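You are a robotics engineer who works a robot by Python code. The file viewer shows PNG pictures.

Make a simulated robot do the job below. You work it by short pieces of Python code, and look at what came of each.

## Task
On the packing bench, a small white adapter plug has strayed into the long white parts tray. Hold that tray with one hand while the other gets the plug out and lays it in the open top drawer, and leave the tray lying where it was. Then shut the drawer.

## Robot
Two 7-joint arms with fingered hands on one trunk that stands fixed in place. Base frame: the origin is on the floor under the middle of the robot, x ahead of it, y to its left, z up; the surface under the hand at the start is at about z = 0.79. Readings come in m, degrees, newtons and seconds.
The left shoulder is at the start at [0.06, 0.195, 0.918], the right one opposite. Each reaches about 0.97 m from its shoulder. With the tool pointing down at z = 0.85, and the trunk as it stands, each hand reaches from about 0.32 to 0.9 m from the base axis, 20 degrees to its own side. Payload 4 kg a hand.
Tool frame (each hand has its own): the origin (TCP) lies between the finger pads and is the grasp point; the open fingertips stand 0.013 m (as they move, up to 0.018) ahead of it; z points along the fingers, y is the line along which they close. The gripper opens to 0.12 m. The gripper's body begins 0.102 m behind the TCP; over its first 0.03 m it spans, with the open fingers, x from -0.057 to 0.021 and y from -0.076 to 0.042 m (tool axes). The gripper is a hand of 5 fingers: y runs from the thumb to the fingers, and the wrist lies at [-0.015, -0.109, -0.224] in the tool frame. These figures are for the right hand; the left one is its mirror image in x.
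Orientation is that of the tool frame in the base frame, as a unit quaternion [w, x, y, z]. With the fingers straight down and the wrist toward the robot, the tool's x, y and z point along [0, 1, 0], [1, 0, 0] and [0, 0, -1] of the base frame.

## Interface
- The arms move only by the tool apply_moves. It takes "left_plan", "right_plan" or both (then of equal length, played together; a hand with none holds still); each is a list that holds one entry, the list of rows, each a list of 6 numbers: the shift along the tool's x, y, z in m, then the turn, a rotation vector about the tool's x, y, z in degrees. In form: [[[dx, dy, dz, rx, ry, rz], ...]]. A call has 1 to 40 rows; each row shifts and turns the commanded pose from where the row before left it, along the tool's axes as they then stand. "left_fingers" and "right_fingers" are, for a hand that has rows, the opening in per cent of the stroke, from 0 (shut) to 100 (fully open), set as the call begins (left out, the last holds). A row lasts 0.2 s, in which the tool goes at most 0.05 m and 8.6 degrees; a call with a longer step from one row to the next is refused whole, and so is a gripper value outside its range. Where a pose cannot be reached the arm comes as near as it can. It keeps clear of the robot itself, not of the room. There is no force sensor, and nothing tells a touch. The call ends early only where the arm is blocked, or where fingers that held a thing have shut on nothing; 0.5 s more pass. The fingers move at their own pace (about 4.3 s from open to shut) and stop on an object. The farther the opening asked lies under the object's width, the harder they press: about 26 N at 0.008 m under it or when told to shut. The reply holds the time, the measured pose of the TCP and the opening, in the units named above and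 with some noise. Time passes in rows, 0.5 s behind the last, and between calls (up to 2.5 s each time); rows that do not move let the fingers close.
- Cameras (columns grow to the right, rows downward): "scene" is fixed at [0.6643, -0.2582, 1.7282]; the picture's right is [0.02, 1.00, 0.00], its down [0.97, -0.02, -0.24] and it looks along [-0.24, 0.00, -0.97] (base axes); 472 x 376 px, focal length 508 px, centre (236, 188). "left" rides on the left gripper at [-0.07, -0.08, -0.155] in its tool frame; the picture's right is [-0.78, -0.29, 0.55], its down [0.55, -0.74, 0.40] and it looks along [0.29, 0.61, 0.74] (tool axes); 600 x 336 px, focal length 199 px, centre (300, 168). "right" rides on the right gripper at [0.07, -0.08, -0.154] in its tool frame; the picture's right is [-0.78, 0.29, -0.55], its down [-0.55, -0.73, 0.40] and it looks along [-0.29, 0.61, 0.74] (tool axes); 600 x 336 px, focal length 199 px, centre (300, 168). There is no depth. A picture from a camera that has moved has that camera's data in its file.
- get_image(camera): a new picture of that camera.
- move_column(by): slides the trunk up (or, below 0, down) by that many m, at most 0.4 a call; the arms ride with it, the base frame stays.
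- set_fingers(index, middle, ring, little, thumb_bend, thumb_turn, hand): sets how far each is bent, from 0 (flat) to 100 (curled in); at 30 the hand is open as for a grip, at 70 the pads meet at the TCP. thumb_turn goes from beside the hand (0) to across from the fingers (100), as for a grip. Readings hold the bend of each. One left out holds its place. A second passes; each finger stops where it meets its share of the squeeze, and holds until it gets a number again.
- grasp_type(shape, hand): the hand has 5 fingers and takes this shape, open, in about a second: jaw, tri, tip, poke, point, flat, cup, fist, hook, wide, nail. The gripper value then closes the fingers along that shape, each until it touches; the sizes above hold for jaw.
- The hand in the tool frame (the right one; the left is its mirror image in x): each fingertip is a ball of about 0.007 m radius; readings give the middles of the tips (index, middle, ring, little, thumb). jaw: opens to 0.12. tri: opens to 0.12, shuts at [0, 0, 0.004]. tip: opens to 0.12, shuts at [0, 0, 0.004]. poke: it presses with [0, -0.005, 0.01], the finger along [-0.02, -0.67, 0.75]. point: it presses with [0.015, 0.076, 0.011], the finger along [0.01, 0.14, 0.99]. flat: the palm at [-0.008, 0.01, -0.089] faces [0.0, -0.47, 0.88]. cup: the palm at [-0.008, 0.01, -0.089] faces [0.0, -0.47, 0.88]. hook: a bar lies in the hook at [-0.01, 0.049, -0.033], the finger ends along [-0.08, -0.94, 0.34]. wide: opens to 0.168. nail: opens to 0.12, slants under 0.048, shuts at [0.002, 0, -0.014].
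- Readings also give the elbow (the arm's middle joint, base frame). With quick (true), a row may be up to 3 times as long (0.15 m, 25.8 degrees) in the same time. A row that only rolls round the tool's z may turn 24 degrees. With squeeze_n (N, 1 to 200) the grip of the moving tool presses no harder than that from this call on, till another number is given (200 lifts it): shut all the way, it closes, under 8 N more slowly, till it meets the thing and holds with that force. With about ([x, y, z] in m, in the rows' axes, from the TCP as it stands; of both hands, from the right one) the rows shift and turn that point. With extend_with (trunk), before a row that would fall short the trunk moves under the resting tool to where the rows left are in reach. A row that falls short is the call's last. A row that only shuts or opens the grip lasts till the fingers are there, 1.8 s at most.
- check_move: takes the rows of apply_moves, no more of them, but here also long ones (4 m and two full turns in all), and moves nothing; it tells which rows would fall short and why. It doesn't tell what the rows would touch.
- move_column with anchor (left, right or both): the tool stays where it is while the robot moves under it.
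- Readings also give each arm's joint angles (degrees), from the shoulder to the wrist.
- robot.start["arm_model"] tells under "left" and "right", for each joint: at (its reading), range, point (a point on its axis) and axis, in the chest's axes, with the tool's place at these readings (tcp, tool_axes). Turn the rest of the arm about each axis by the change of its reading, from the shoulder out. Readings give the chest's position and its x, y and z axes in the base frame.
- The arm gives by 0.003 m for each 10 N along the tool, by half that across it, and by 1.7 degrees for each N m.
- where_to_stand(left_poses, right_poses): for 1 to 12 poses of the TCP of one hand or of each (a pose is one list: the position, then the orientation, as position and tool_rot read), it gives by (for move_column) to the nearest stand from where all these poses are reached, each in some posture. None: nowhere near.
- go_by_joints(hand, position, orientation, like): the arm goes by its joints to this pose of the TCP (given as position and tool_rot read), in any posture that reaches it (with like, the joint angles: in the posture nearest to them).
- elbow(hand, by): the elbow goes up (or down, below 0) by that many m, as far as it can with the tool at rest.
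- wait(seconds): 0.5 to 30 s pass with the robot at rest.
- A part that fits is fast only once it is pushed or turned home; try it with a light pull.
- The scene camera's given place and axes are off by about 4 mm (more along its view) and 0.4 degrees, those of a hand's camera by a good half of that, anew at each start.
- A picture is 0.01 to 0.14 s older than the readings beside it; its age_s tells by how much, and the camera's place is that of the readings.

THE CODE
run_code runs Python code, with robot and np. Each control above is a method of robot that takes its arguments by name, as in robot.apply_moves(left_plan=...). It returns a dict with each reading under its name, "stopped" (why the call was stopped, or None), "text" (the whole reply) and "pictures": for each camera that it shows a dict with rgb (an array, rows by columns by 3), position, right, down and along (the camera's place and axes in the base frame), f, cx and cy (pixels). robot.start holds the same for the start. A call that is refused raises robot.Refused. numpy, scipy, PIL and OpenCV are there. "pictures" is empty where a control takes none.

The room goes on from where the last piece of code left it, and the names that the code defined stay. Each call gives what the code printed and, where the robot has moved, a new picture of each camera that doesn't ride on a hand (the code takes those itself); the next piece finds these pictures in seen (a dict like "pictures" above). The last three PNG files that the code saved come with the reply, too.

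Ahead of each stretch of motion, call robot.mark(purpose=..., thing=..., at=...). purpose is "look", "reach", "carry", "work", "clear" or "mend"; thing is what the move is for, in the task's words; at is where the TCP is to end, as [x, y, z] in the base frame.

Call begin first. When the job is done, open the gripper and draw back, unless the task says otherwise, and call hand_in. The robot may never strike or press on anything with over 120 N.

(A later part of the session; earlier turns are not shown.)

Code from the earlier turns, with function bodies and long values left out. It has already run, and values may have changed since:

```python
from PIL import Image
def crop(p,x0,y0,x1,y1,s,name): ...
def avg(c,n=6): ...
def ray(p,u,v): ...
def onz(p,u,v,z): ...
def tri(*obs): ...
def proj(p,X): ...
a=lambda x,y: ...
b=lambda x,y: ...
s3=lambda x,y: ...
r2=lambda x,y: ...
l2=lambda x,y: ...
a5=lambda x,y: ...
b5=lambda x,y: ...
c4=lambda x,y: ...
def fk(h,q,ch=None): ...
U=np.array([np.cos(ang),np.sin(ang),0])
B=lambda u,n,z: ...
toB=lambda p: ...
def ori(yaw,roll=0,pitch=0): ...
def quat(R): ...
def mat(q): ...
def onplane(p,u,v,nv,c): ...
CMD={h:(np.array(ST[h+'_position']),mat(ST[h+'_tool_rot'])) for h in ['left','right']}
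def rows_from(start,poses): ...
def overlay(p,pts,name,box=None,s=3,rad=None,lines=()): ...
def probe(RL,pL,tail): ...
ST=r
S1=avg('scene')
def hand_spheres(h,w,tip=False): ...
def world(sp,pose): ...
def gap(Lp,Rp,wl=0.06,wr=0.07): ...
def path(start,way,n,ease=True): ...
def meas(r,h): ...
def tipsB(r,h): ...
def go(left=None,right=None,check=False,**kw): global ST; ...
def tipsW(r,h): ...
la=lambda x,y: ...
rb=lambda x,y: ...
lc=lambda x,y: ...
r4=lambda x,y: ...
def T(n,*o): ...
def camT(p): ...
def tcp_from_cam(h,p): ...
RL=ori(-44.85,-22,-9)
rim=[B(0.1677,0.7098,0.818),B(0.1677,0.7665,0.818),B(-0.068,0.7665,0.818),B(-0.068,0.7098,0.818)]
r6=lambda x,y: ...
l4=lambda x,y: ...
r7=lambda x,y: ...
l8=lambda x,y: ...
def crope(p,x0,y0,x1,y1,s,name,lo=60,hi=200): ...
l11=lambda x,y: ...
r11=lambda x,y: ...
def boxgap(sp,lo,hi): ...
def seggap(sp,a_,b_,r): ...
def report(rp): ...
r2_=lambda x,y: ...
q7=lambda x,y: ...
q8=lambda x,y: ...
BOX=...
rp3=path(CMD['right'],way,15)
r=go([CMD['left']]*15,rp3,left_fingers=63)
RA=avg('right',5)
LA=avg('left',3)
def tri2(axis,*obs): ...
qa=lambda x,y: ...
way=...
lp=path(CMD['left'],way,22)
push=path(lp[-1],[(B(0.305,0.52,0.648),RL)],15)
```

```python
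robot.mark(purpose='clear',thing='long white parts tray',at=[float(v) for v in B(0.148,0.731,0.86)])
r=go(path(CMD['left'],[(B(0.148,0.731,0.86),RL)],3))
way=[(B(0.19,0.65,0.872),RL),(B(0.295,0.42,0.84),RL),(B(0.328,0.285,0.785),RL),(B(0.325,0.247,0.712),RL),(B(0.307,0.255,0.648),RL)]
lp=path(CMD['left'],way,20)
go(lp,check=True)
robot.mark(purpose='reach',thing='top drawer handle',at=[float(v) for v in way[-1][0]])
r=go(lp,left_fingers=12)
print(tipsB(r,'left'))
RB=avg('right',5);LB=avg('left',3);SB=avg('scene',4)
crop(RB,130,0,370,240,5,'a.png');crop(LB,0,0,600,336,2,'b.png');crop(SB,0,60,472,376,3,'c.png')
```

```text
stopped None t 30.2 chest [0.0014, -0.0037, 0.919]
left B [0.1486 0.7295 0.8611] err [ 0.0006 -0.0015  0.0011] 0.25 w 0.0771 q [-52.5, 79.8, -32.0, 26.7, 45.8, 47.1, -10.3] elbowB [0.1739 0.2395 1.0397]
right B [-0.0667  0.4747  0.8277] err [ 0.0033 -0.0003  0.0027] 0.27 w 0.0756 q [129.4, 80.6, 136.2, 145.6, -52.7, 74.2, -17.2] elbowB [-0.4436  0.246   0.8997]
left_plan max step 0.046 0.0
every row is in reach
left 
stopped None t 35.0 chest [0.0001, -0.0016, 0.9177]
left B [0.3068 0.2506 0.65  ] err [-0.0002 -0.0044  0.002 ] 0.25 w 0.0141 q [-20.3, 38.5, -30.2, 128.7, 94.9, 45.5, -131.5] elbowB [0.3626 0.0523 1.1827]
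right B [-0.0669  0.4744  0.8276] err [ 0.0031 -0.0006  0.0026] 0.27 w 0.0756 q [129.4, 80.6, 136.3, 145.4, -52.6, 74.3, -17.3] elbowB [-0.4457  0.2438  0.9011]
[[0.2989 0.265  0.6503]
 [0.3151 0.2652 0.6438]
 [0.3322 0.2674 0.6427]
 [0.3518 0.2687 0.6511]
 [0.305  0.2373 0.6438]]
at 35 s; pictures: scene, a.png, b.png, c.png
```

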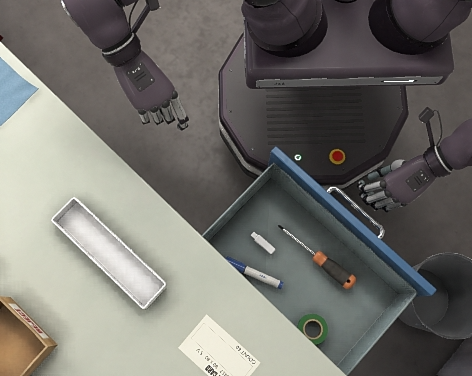

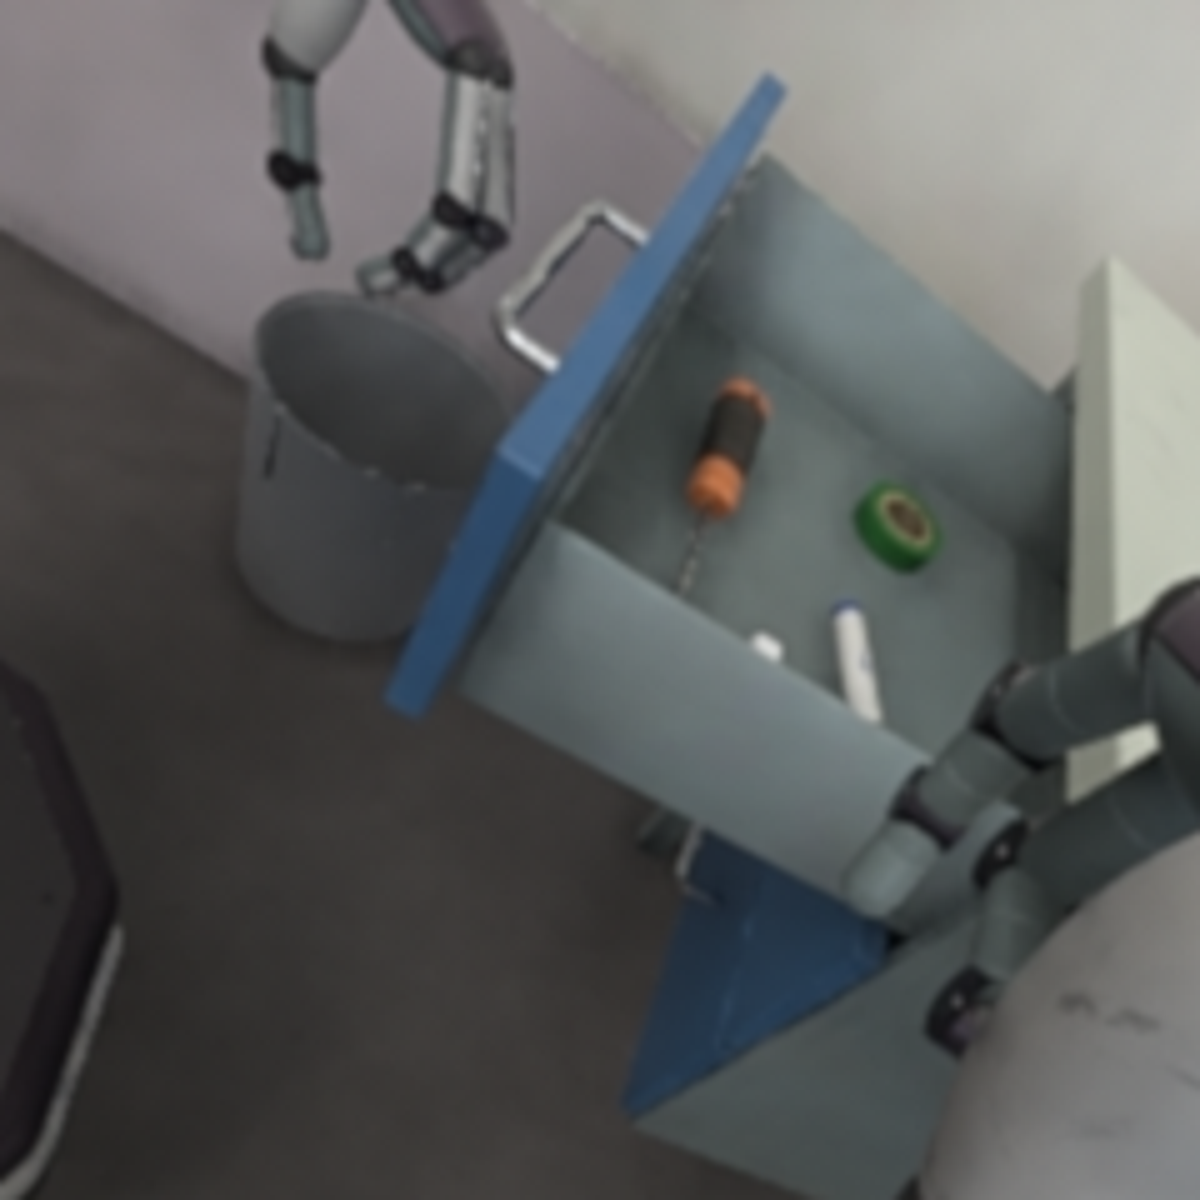

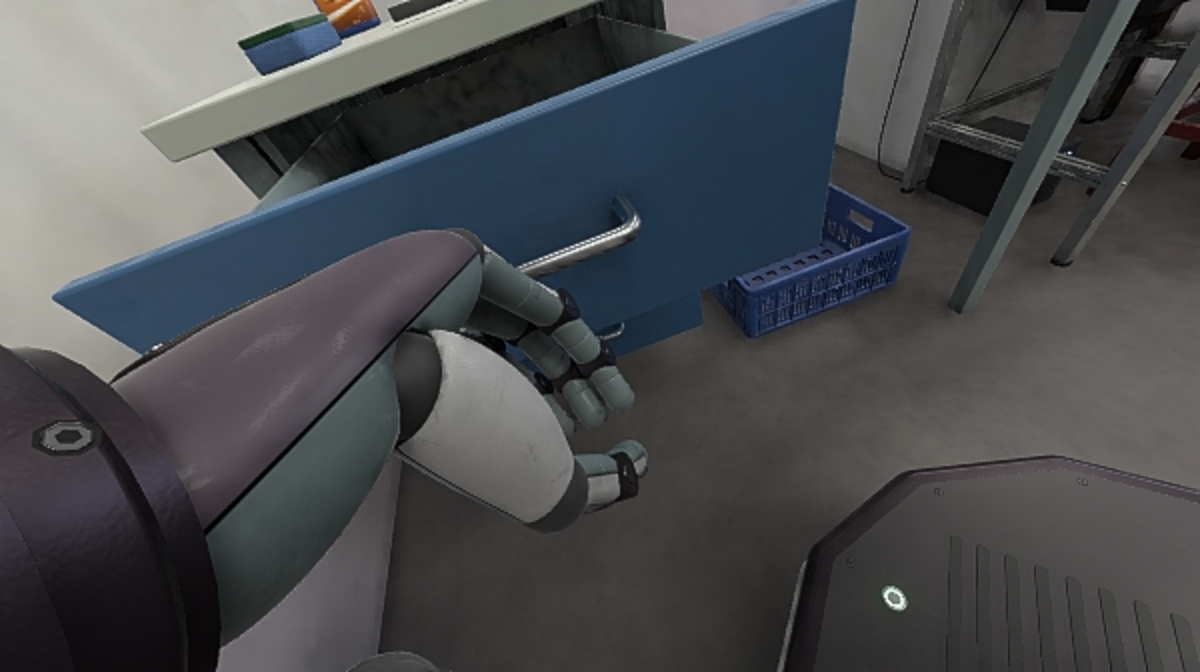

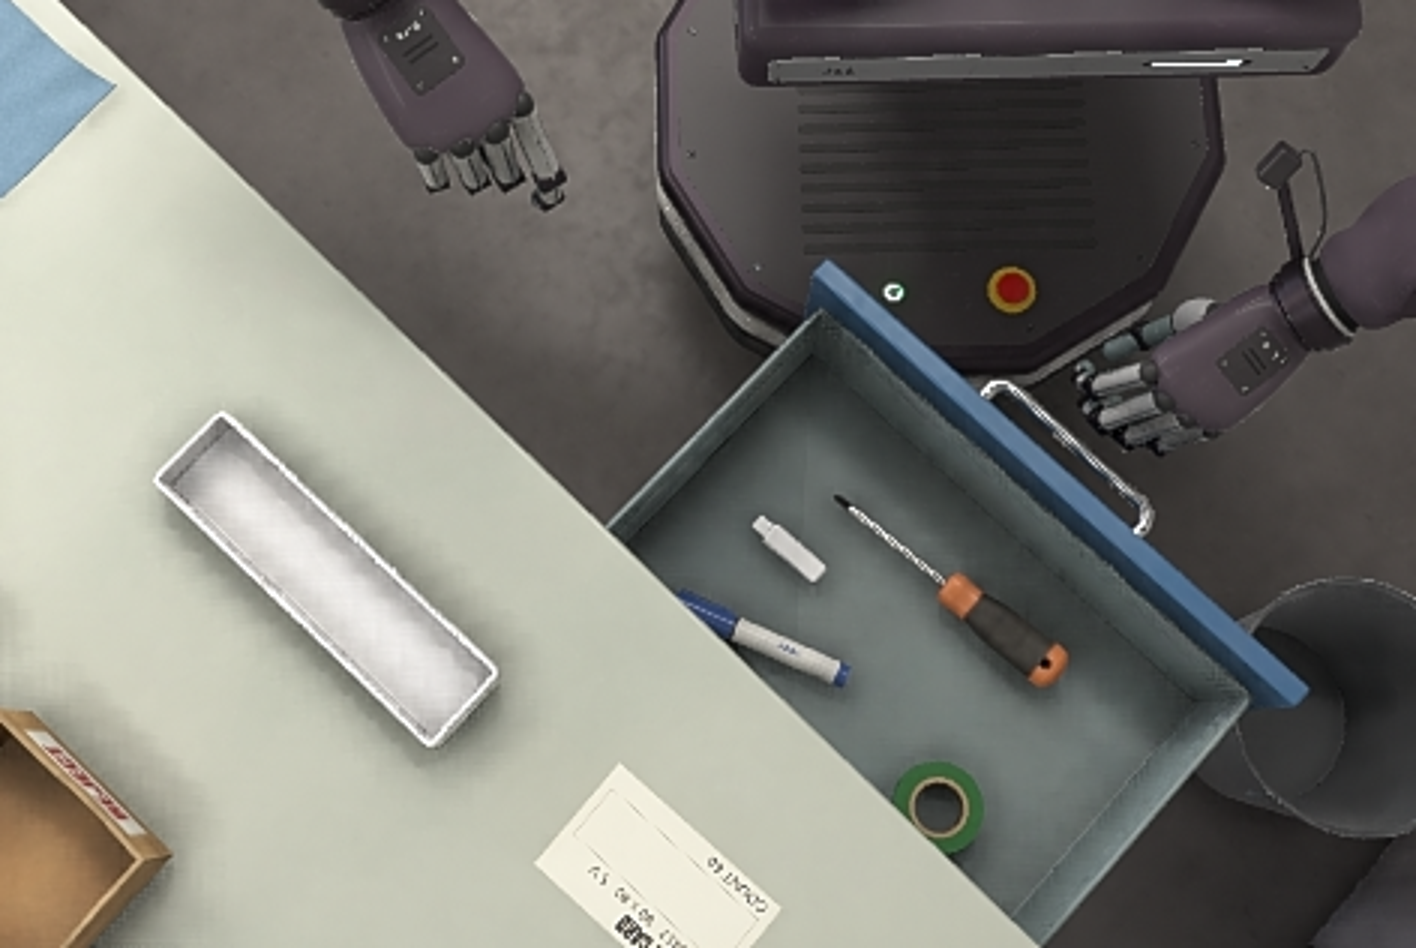

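```python
qb=lambda x,y:(LB,x/2,y/2)
rb5=lambda x,y:(RB,130+x/5,y/5)
T('handle corner',qb(633,226),rb5(502,320))
T('front top L',qb(53,295),rb5(767,70))
T('front bottom R',qb(821,245),rb5(385,703))
T('lower bottom R',qb(703,324),rb5(622,1108),q7(380,468))
tgt=(B(0.305,0.512,0.648),RL)
push=path(CMD['left'],[tgt],22)
go(push,check=True)
robot.mark(purpose='work',thing='shut the top drawer',at=[float(v) for v in B(0.305,0.53,0.648)])
r=go(push)
print(r['left_fingertips'])
RC=avg('right',5);LC=avg('left',5)
crop(RC,200,60,400,260,5,'a.png');crop(LC,0,0,600,336,2,'b.png')
```

```text
handle corner [0.2628 0.3279 0.6994] [0.001, 0.001]
front top L [0.5349 0.363  0.7553] [0.0006, 0.0006]
front bottom R [0.1224 0.3629 0.6084] [0.0015, 0.0015]
lower bottom R [0.1239 0.6129 0.307 ] [0.0027, 0.0006, 0.0021]
left_plan max step 0.016 0.0
every row is in reach
left 
stopped None t 40.0 chest [0.0005, -0.002, 0.9182]
left B [0.3051 0.5089 0.6486] err [ 0.0001 -0.0031  0.0006] 0.53 w 0.0135 q [-33.3, 59.9, -23.3, 87.1, 86.3, 35.7, -90.6] elbowB [0.3028 0.1747 1.1122]
right B [-0.0667  0.4746  0.8276] err [ 0.0033 -0.0004  0.0026] 0.27 w 0.0756 q [129.4, 80.7, 136.3, 145.5, -52.6, 74.2, -17.3] elbowB [-0.4457  0.2438  0.9011]
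[[-0.0066, 0.0143, 0.0048], [0.0108, 0.0135, 0.0047], [0.0272, 0.0156, -0.0004], [0.0423, 0.0183, -0.0152], [-0.0001, -0.0141, 0.0044]]
at 40 s; pictures: scene, a.png, b.png
```

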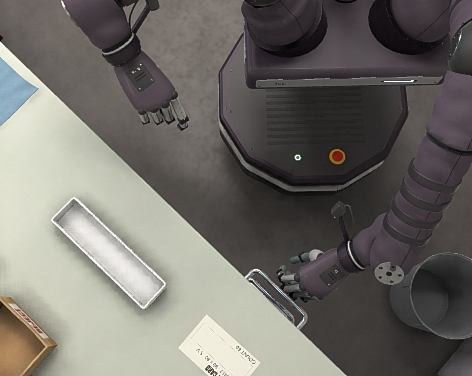

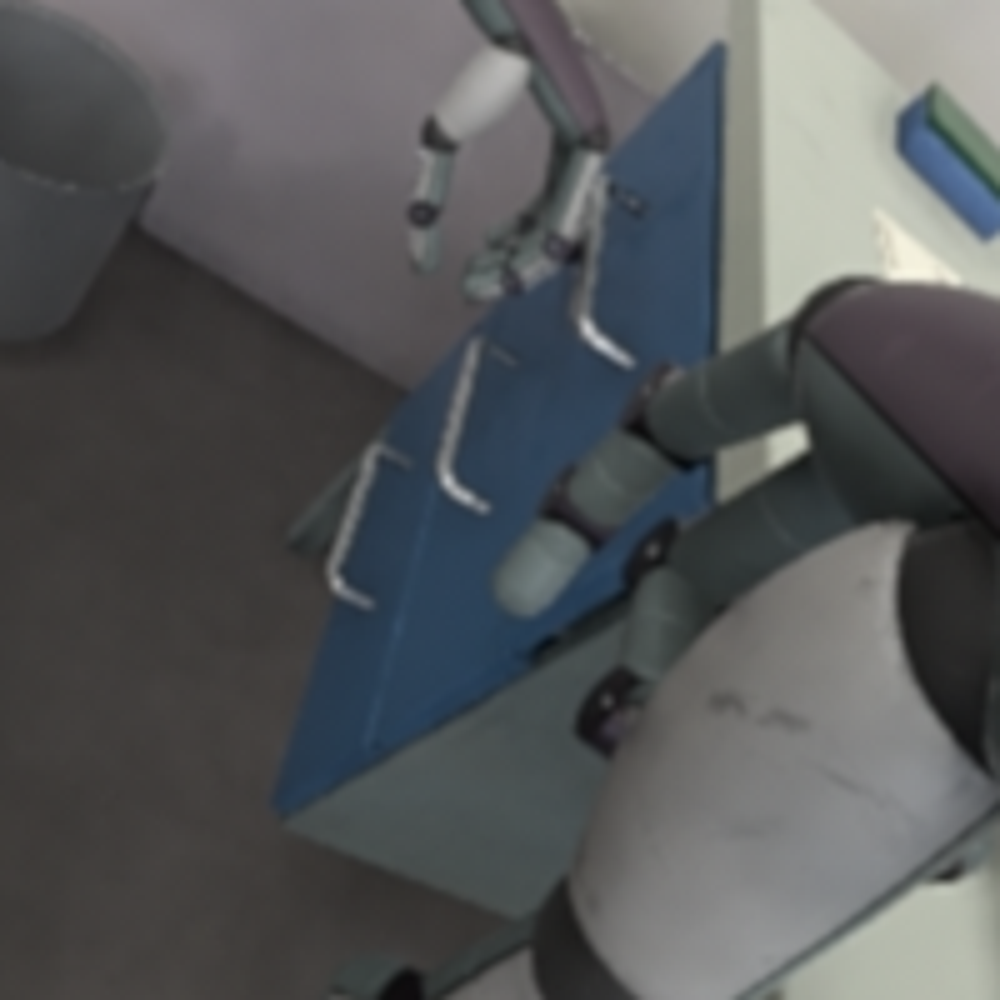

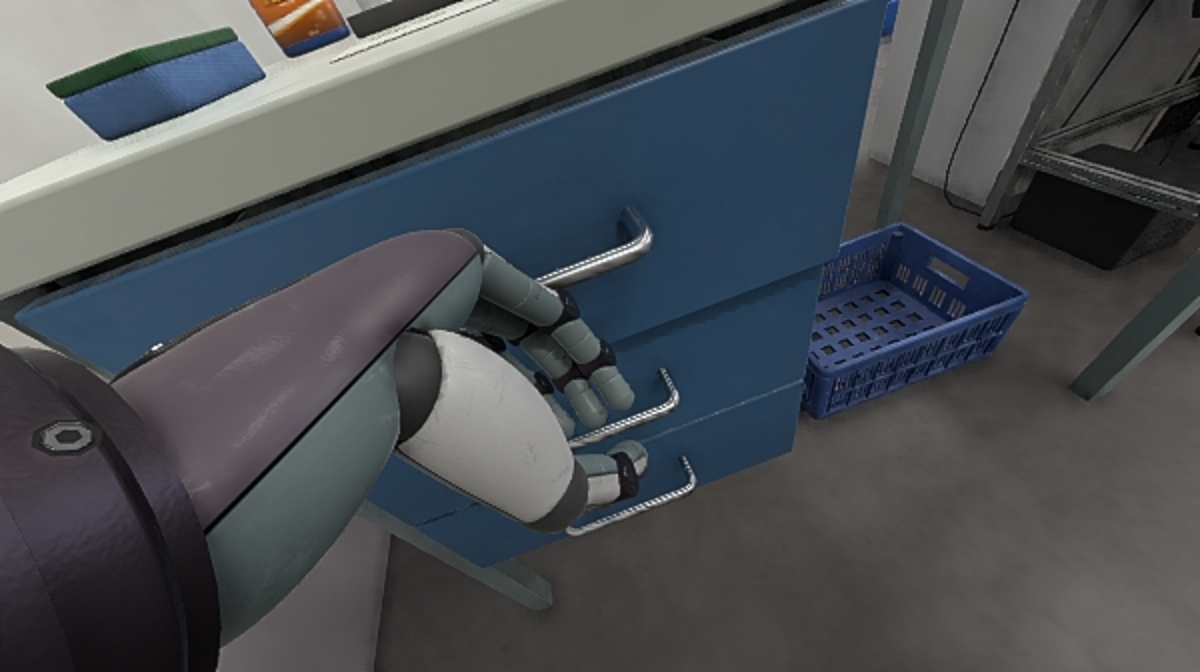

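```python
qc=lambda x,y:(LC,x/2,y/2)
rc5=lambda x,y:(RC,200+x/5,60+y/5)
T('h1',qc(645,243),rc5(581,320));T('h2',qc(673,404),rc5(445,478));T('h3',qc(692,485),rc5(336,585))
T('root1',qc(629,214),rc5(632,363));T('root2',qc(663,371),rc5(488,510));T('root3',qc(683,458),rc5(372,604))
for q in [(884,10),(838,255),(820,280),(804,378),(792,450)]: print(toB(onplane(*qc(*q),U,0.1235)))
```

```text
h1 [0.2628 0.5633 0.699 ] [0.001, 0.001]
h2 [0.2637 0.5768 0.5463] [0.001, 0.001]
h3 [0.2621 0.58   0.3924] [0.001, 0.001]
root1 [0.2601 0.5996 0.6965] [0.0015, 0.0015]
root2 [0.2589 0.6109 0.5455] [0.0014, 0.0014]
root3 [0.2591 0.6094 0.3956] [0.0012, 0.0012]
[0.1235 0.5994 0.7461]
[0.1235 0.5983 0.6099]
[0.1235 0.6113 0.5786]
[0.1235 0.6109 0.4548]
[0.1235 0.6109 0.3082]
at 40 s; pictures: none, as the robot has not moved
```

```python
tgt=(B(0.305,0.5285,0.648),RL)
robot.mark(purpose='work',thing='shut the top drawer',at=[float(v) for v in tgt[0]])
r=go(path(CMD['left'],[tgt],5))
print(r['left_fingertips'])
RD=avg('right',5);LD=avg('left',5)
crop(RD,200,60,400,260,5,'a.png');crop(LD,0,0,600,336,2,'b.png');crope(LD,360,70,470,240,6,'c.png',10,120)
```

```text
stopped None t 41.6 chest [-0.0001, -0.0015, 0.9182]
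left B [0.3056 0.5237 0.6471] err [ 0.0006 -0.0048 -0.0009] 0.74 w 0.0129 q [-33.3, 61.6, -22.8, 84.3, 86.2, 35.1, -89.4] elbowB [0.3012 0.1818 1.1026]
right B [-0.0676  0.4749  0.8274] err [ 0.0024 -0.0001  0.0024] 0.27 w 0.0756 q [129.4, 80.7, 136.2, 145.4, -52.6, 74.3, -17.3] elbowB [-0.4457  0.2438  0.9011]
[[-0.0066, 0.0143, 0.0048], [0.0111, 0.0109, 0.0038], [0.0272, 0.0156, -0.0004], [0.0423, 0.0183, -0.0152], [-0.0001, -0.0141, 0.0044]]
at 42 s; pictures: scene, a.png, b.png, c.png
```

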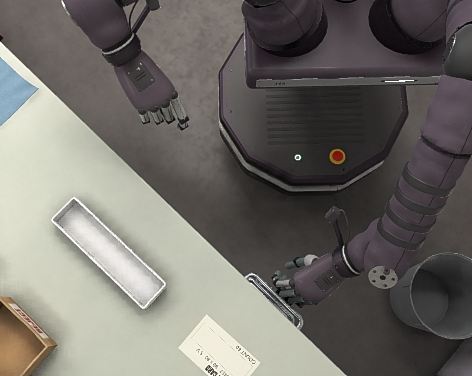

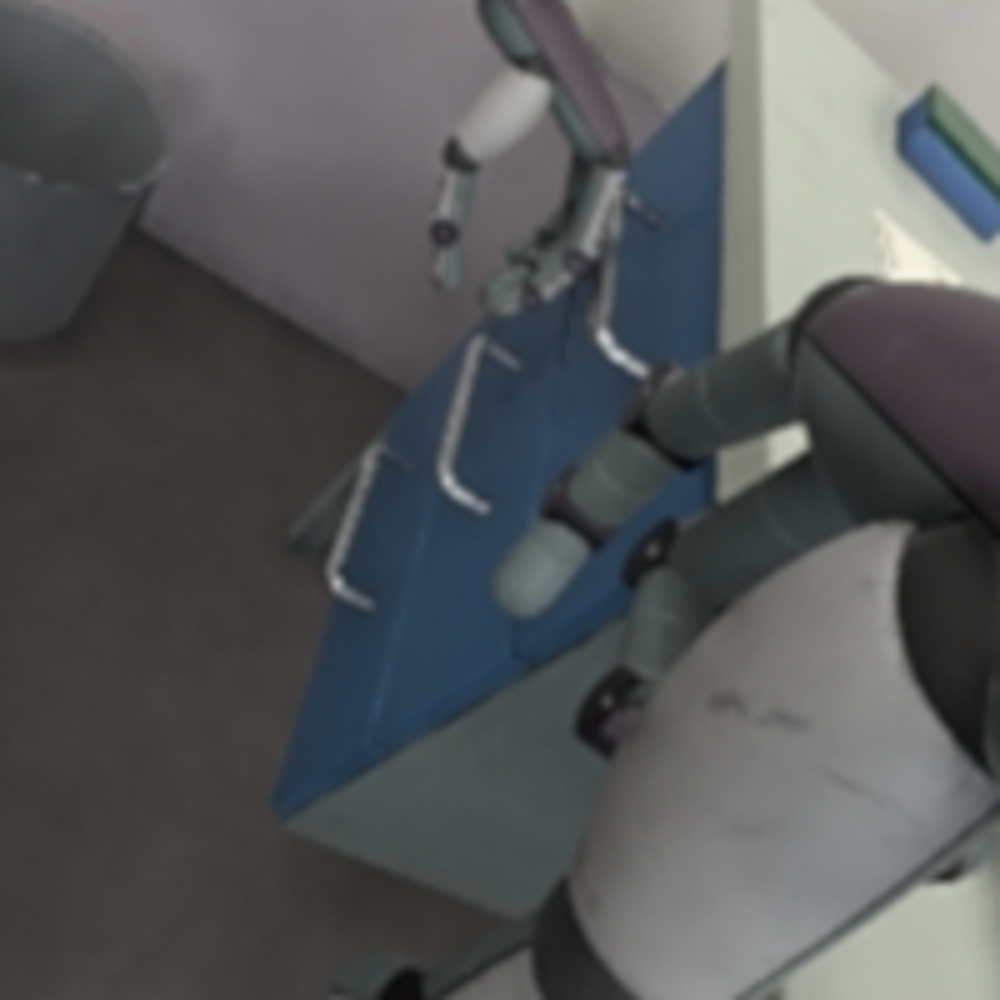

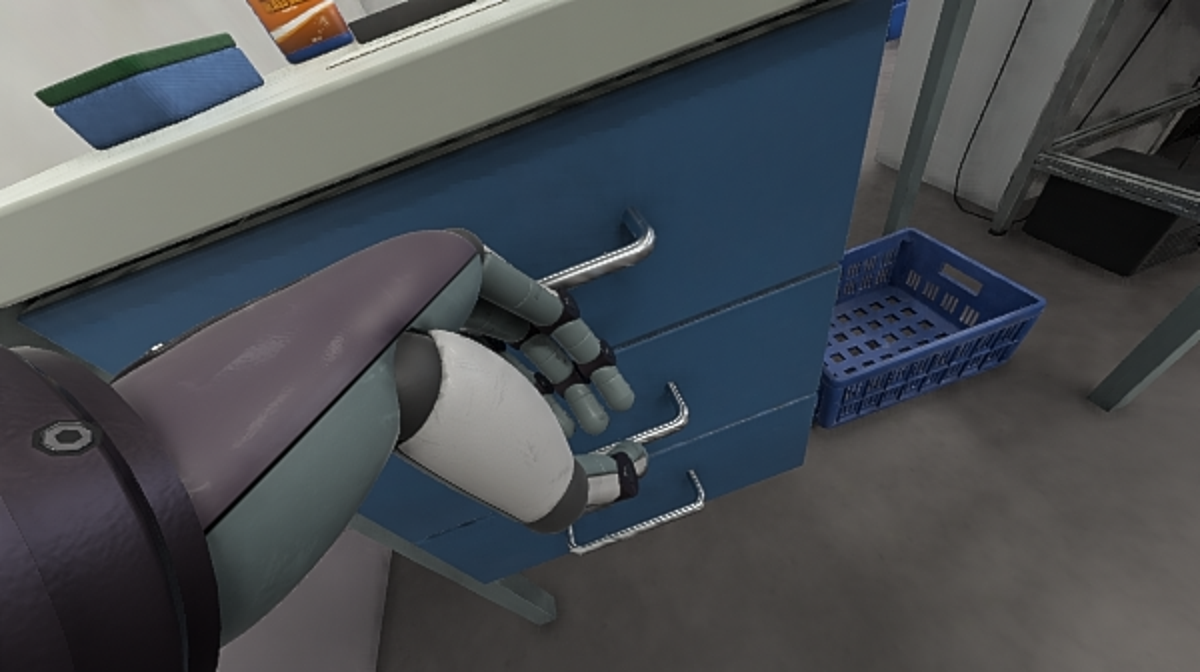

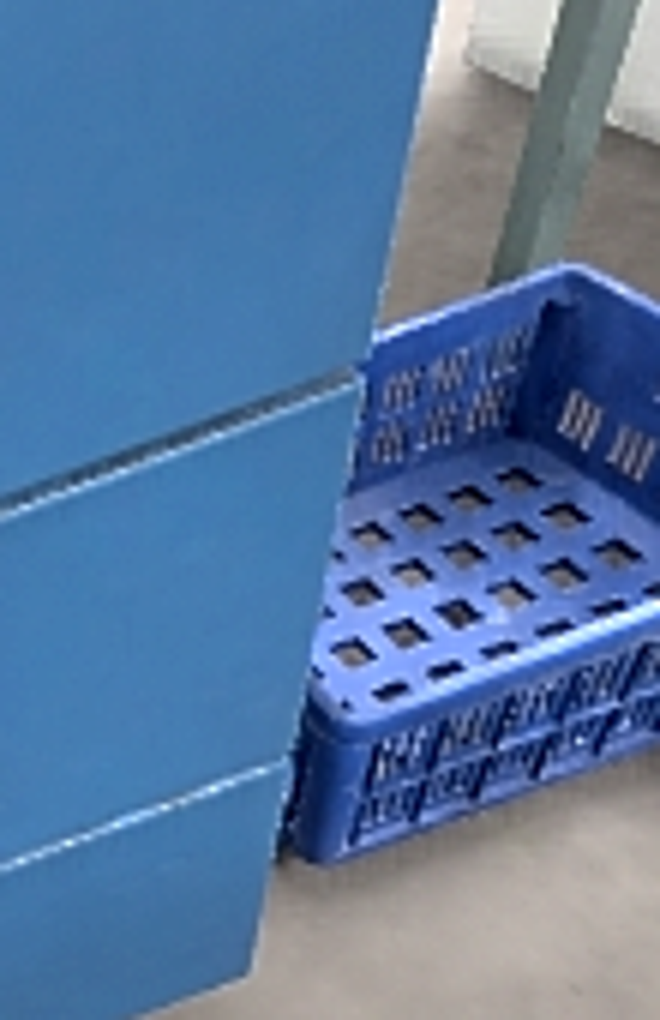

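```python
way=[(B(0.306,0.47,0.665),RL),(B(0.31,0.39,0.77),RL)]
lp=path(CMD['left'],way,9)
robot.mark(purpose='clear',thing='top drawer',at=[float(v) for v in way[-1][0]])
r=go(lp,left_fingers=70)
RE=avg('right',5);LE=avg('left',5);SE=avg('scene',5)
crop(RE,200,60,400,260,5,'a.png');crop(LE,0,0,600,336,2,'b.png')
im=np.concatenate([S1['rgb'][185:325,40:180],SE['rgb'][185:325,40:180]],1);Image.fromarray(im).resize((1400,700),Image.BICUBIC).save('c.png')
```

```text
stopped None t 43.9 chest [0.0001, -0.0018, 0.9178]
left B [0.3083 0.3875 0.7716] err [-0.0017 -0.0025  0.0016] 0.14 w 0.0822 q [-41.0, 32.8, -30.8, 111.0, 75.4, 37.0, -86.6] elbowB [0.2861 0.0487 1.2242]
right B [-0.0676  0.4752  0.8274] err [0.0024 0.0002 0.0024] 0.27 w 0.0756 q [129.4, 80.6, 136.3, 145.4, -52.6, 74.3, -17.3] elbowB [-0.4457  0.2438  0.9011]
at 44 s; pictures: scene, a.png, b.png, c.png
```

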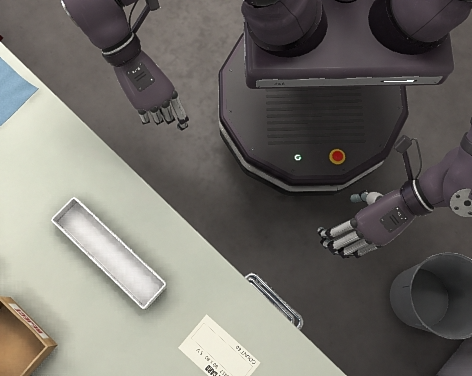

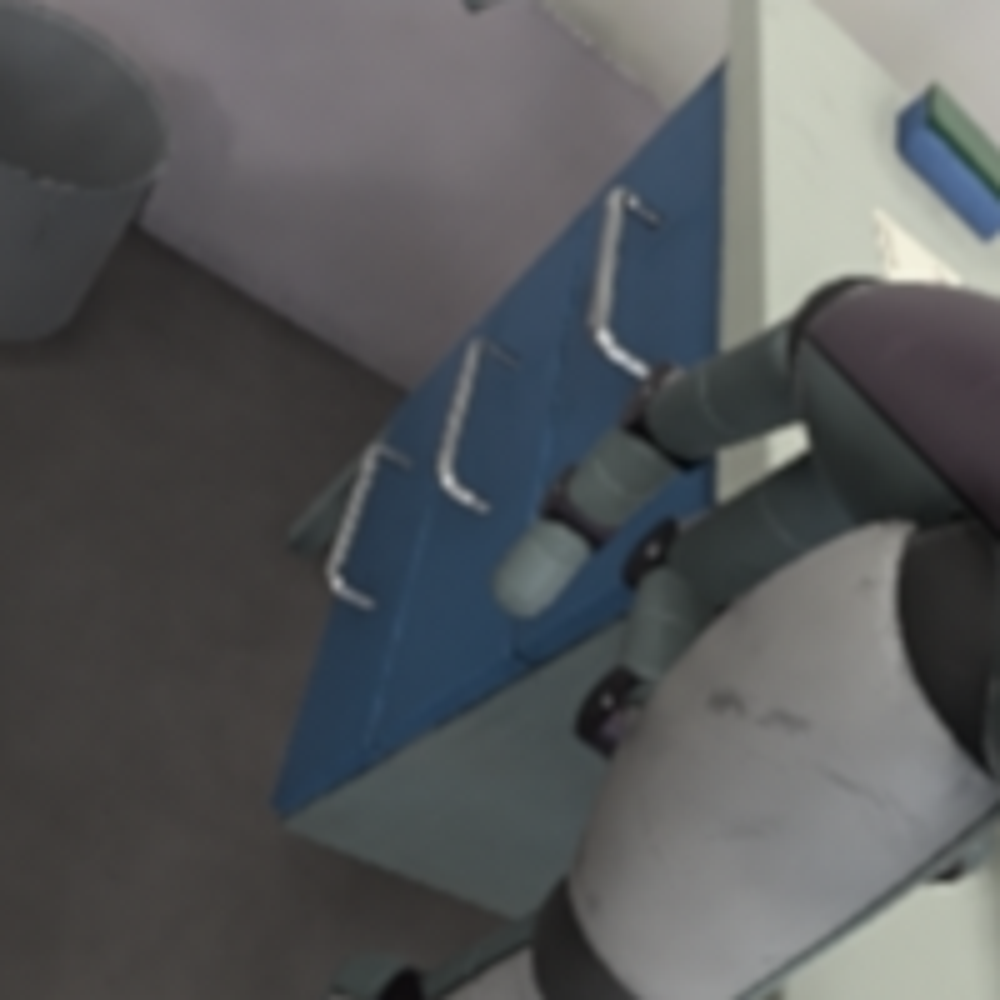

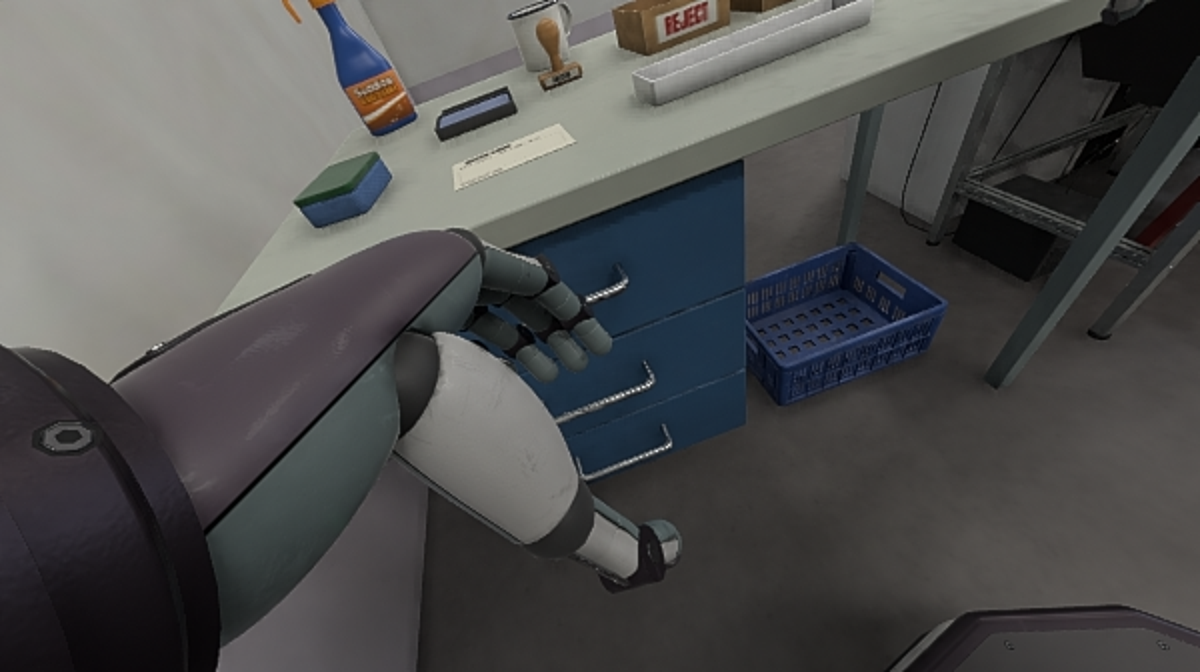

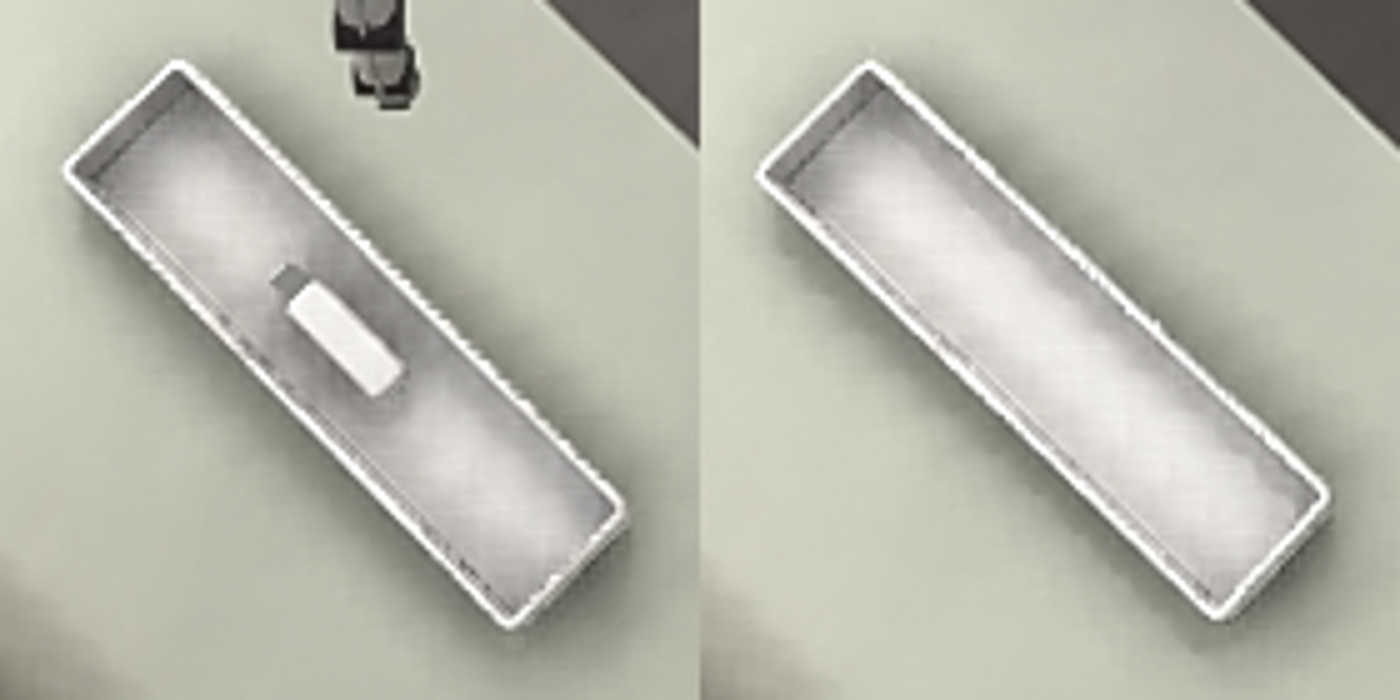

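Request:
hand_in()

```text
Handed in.
```

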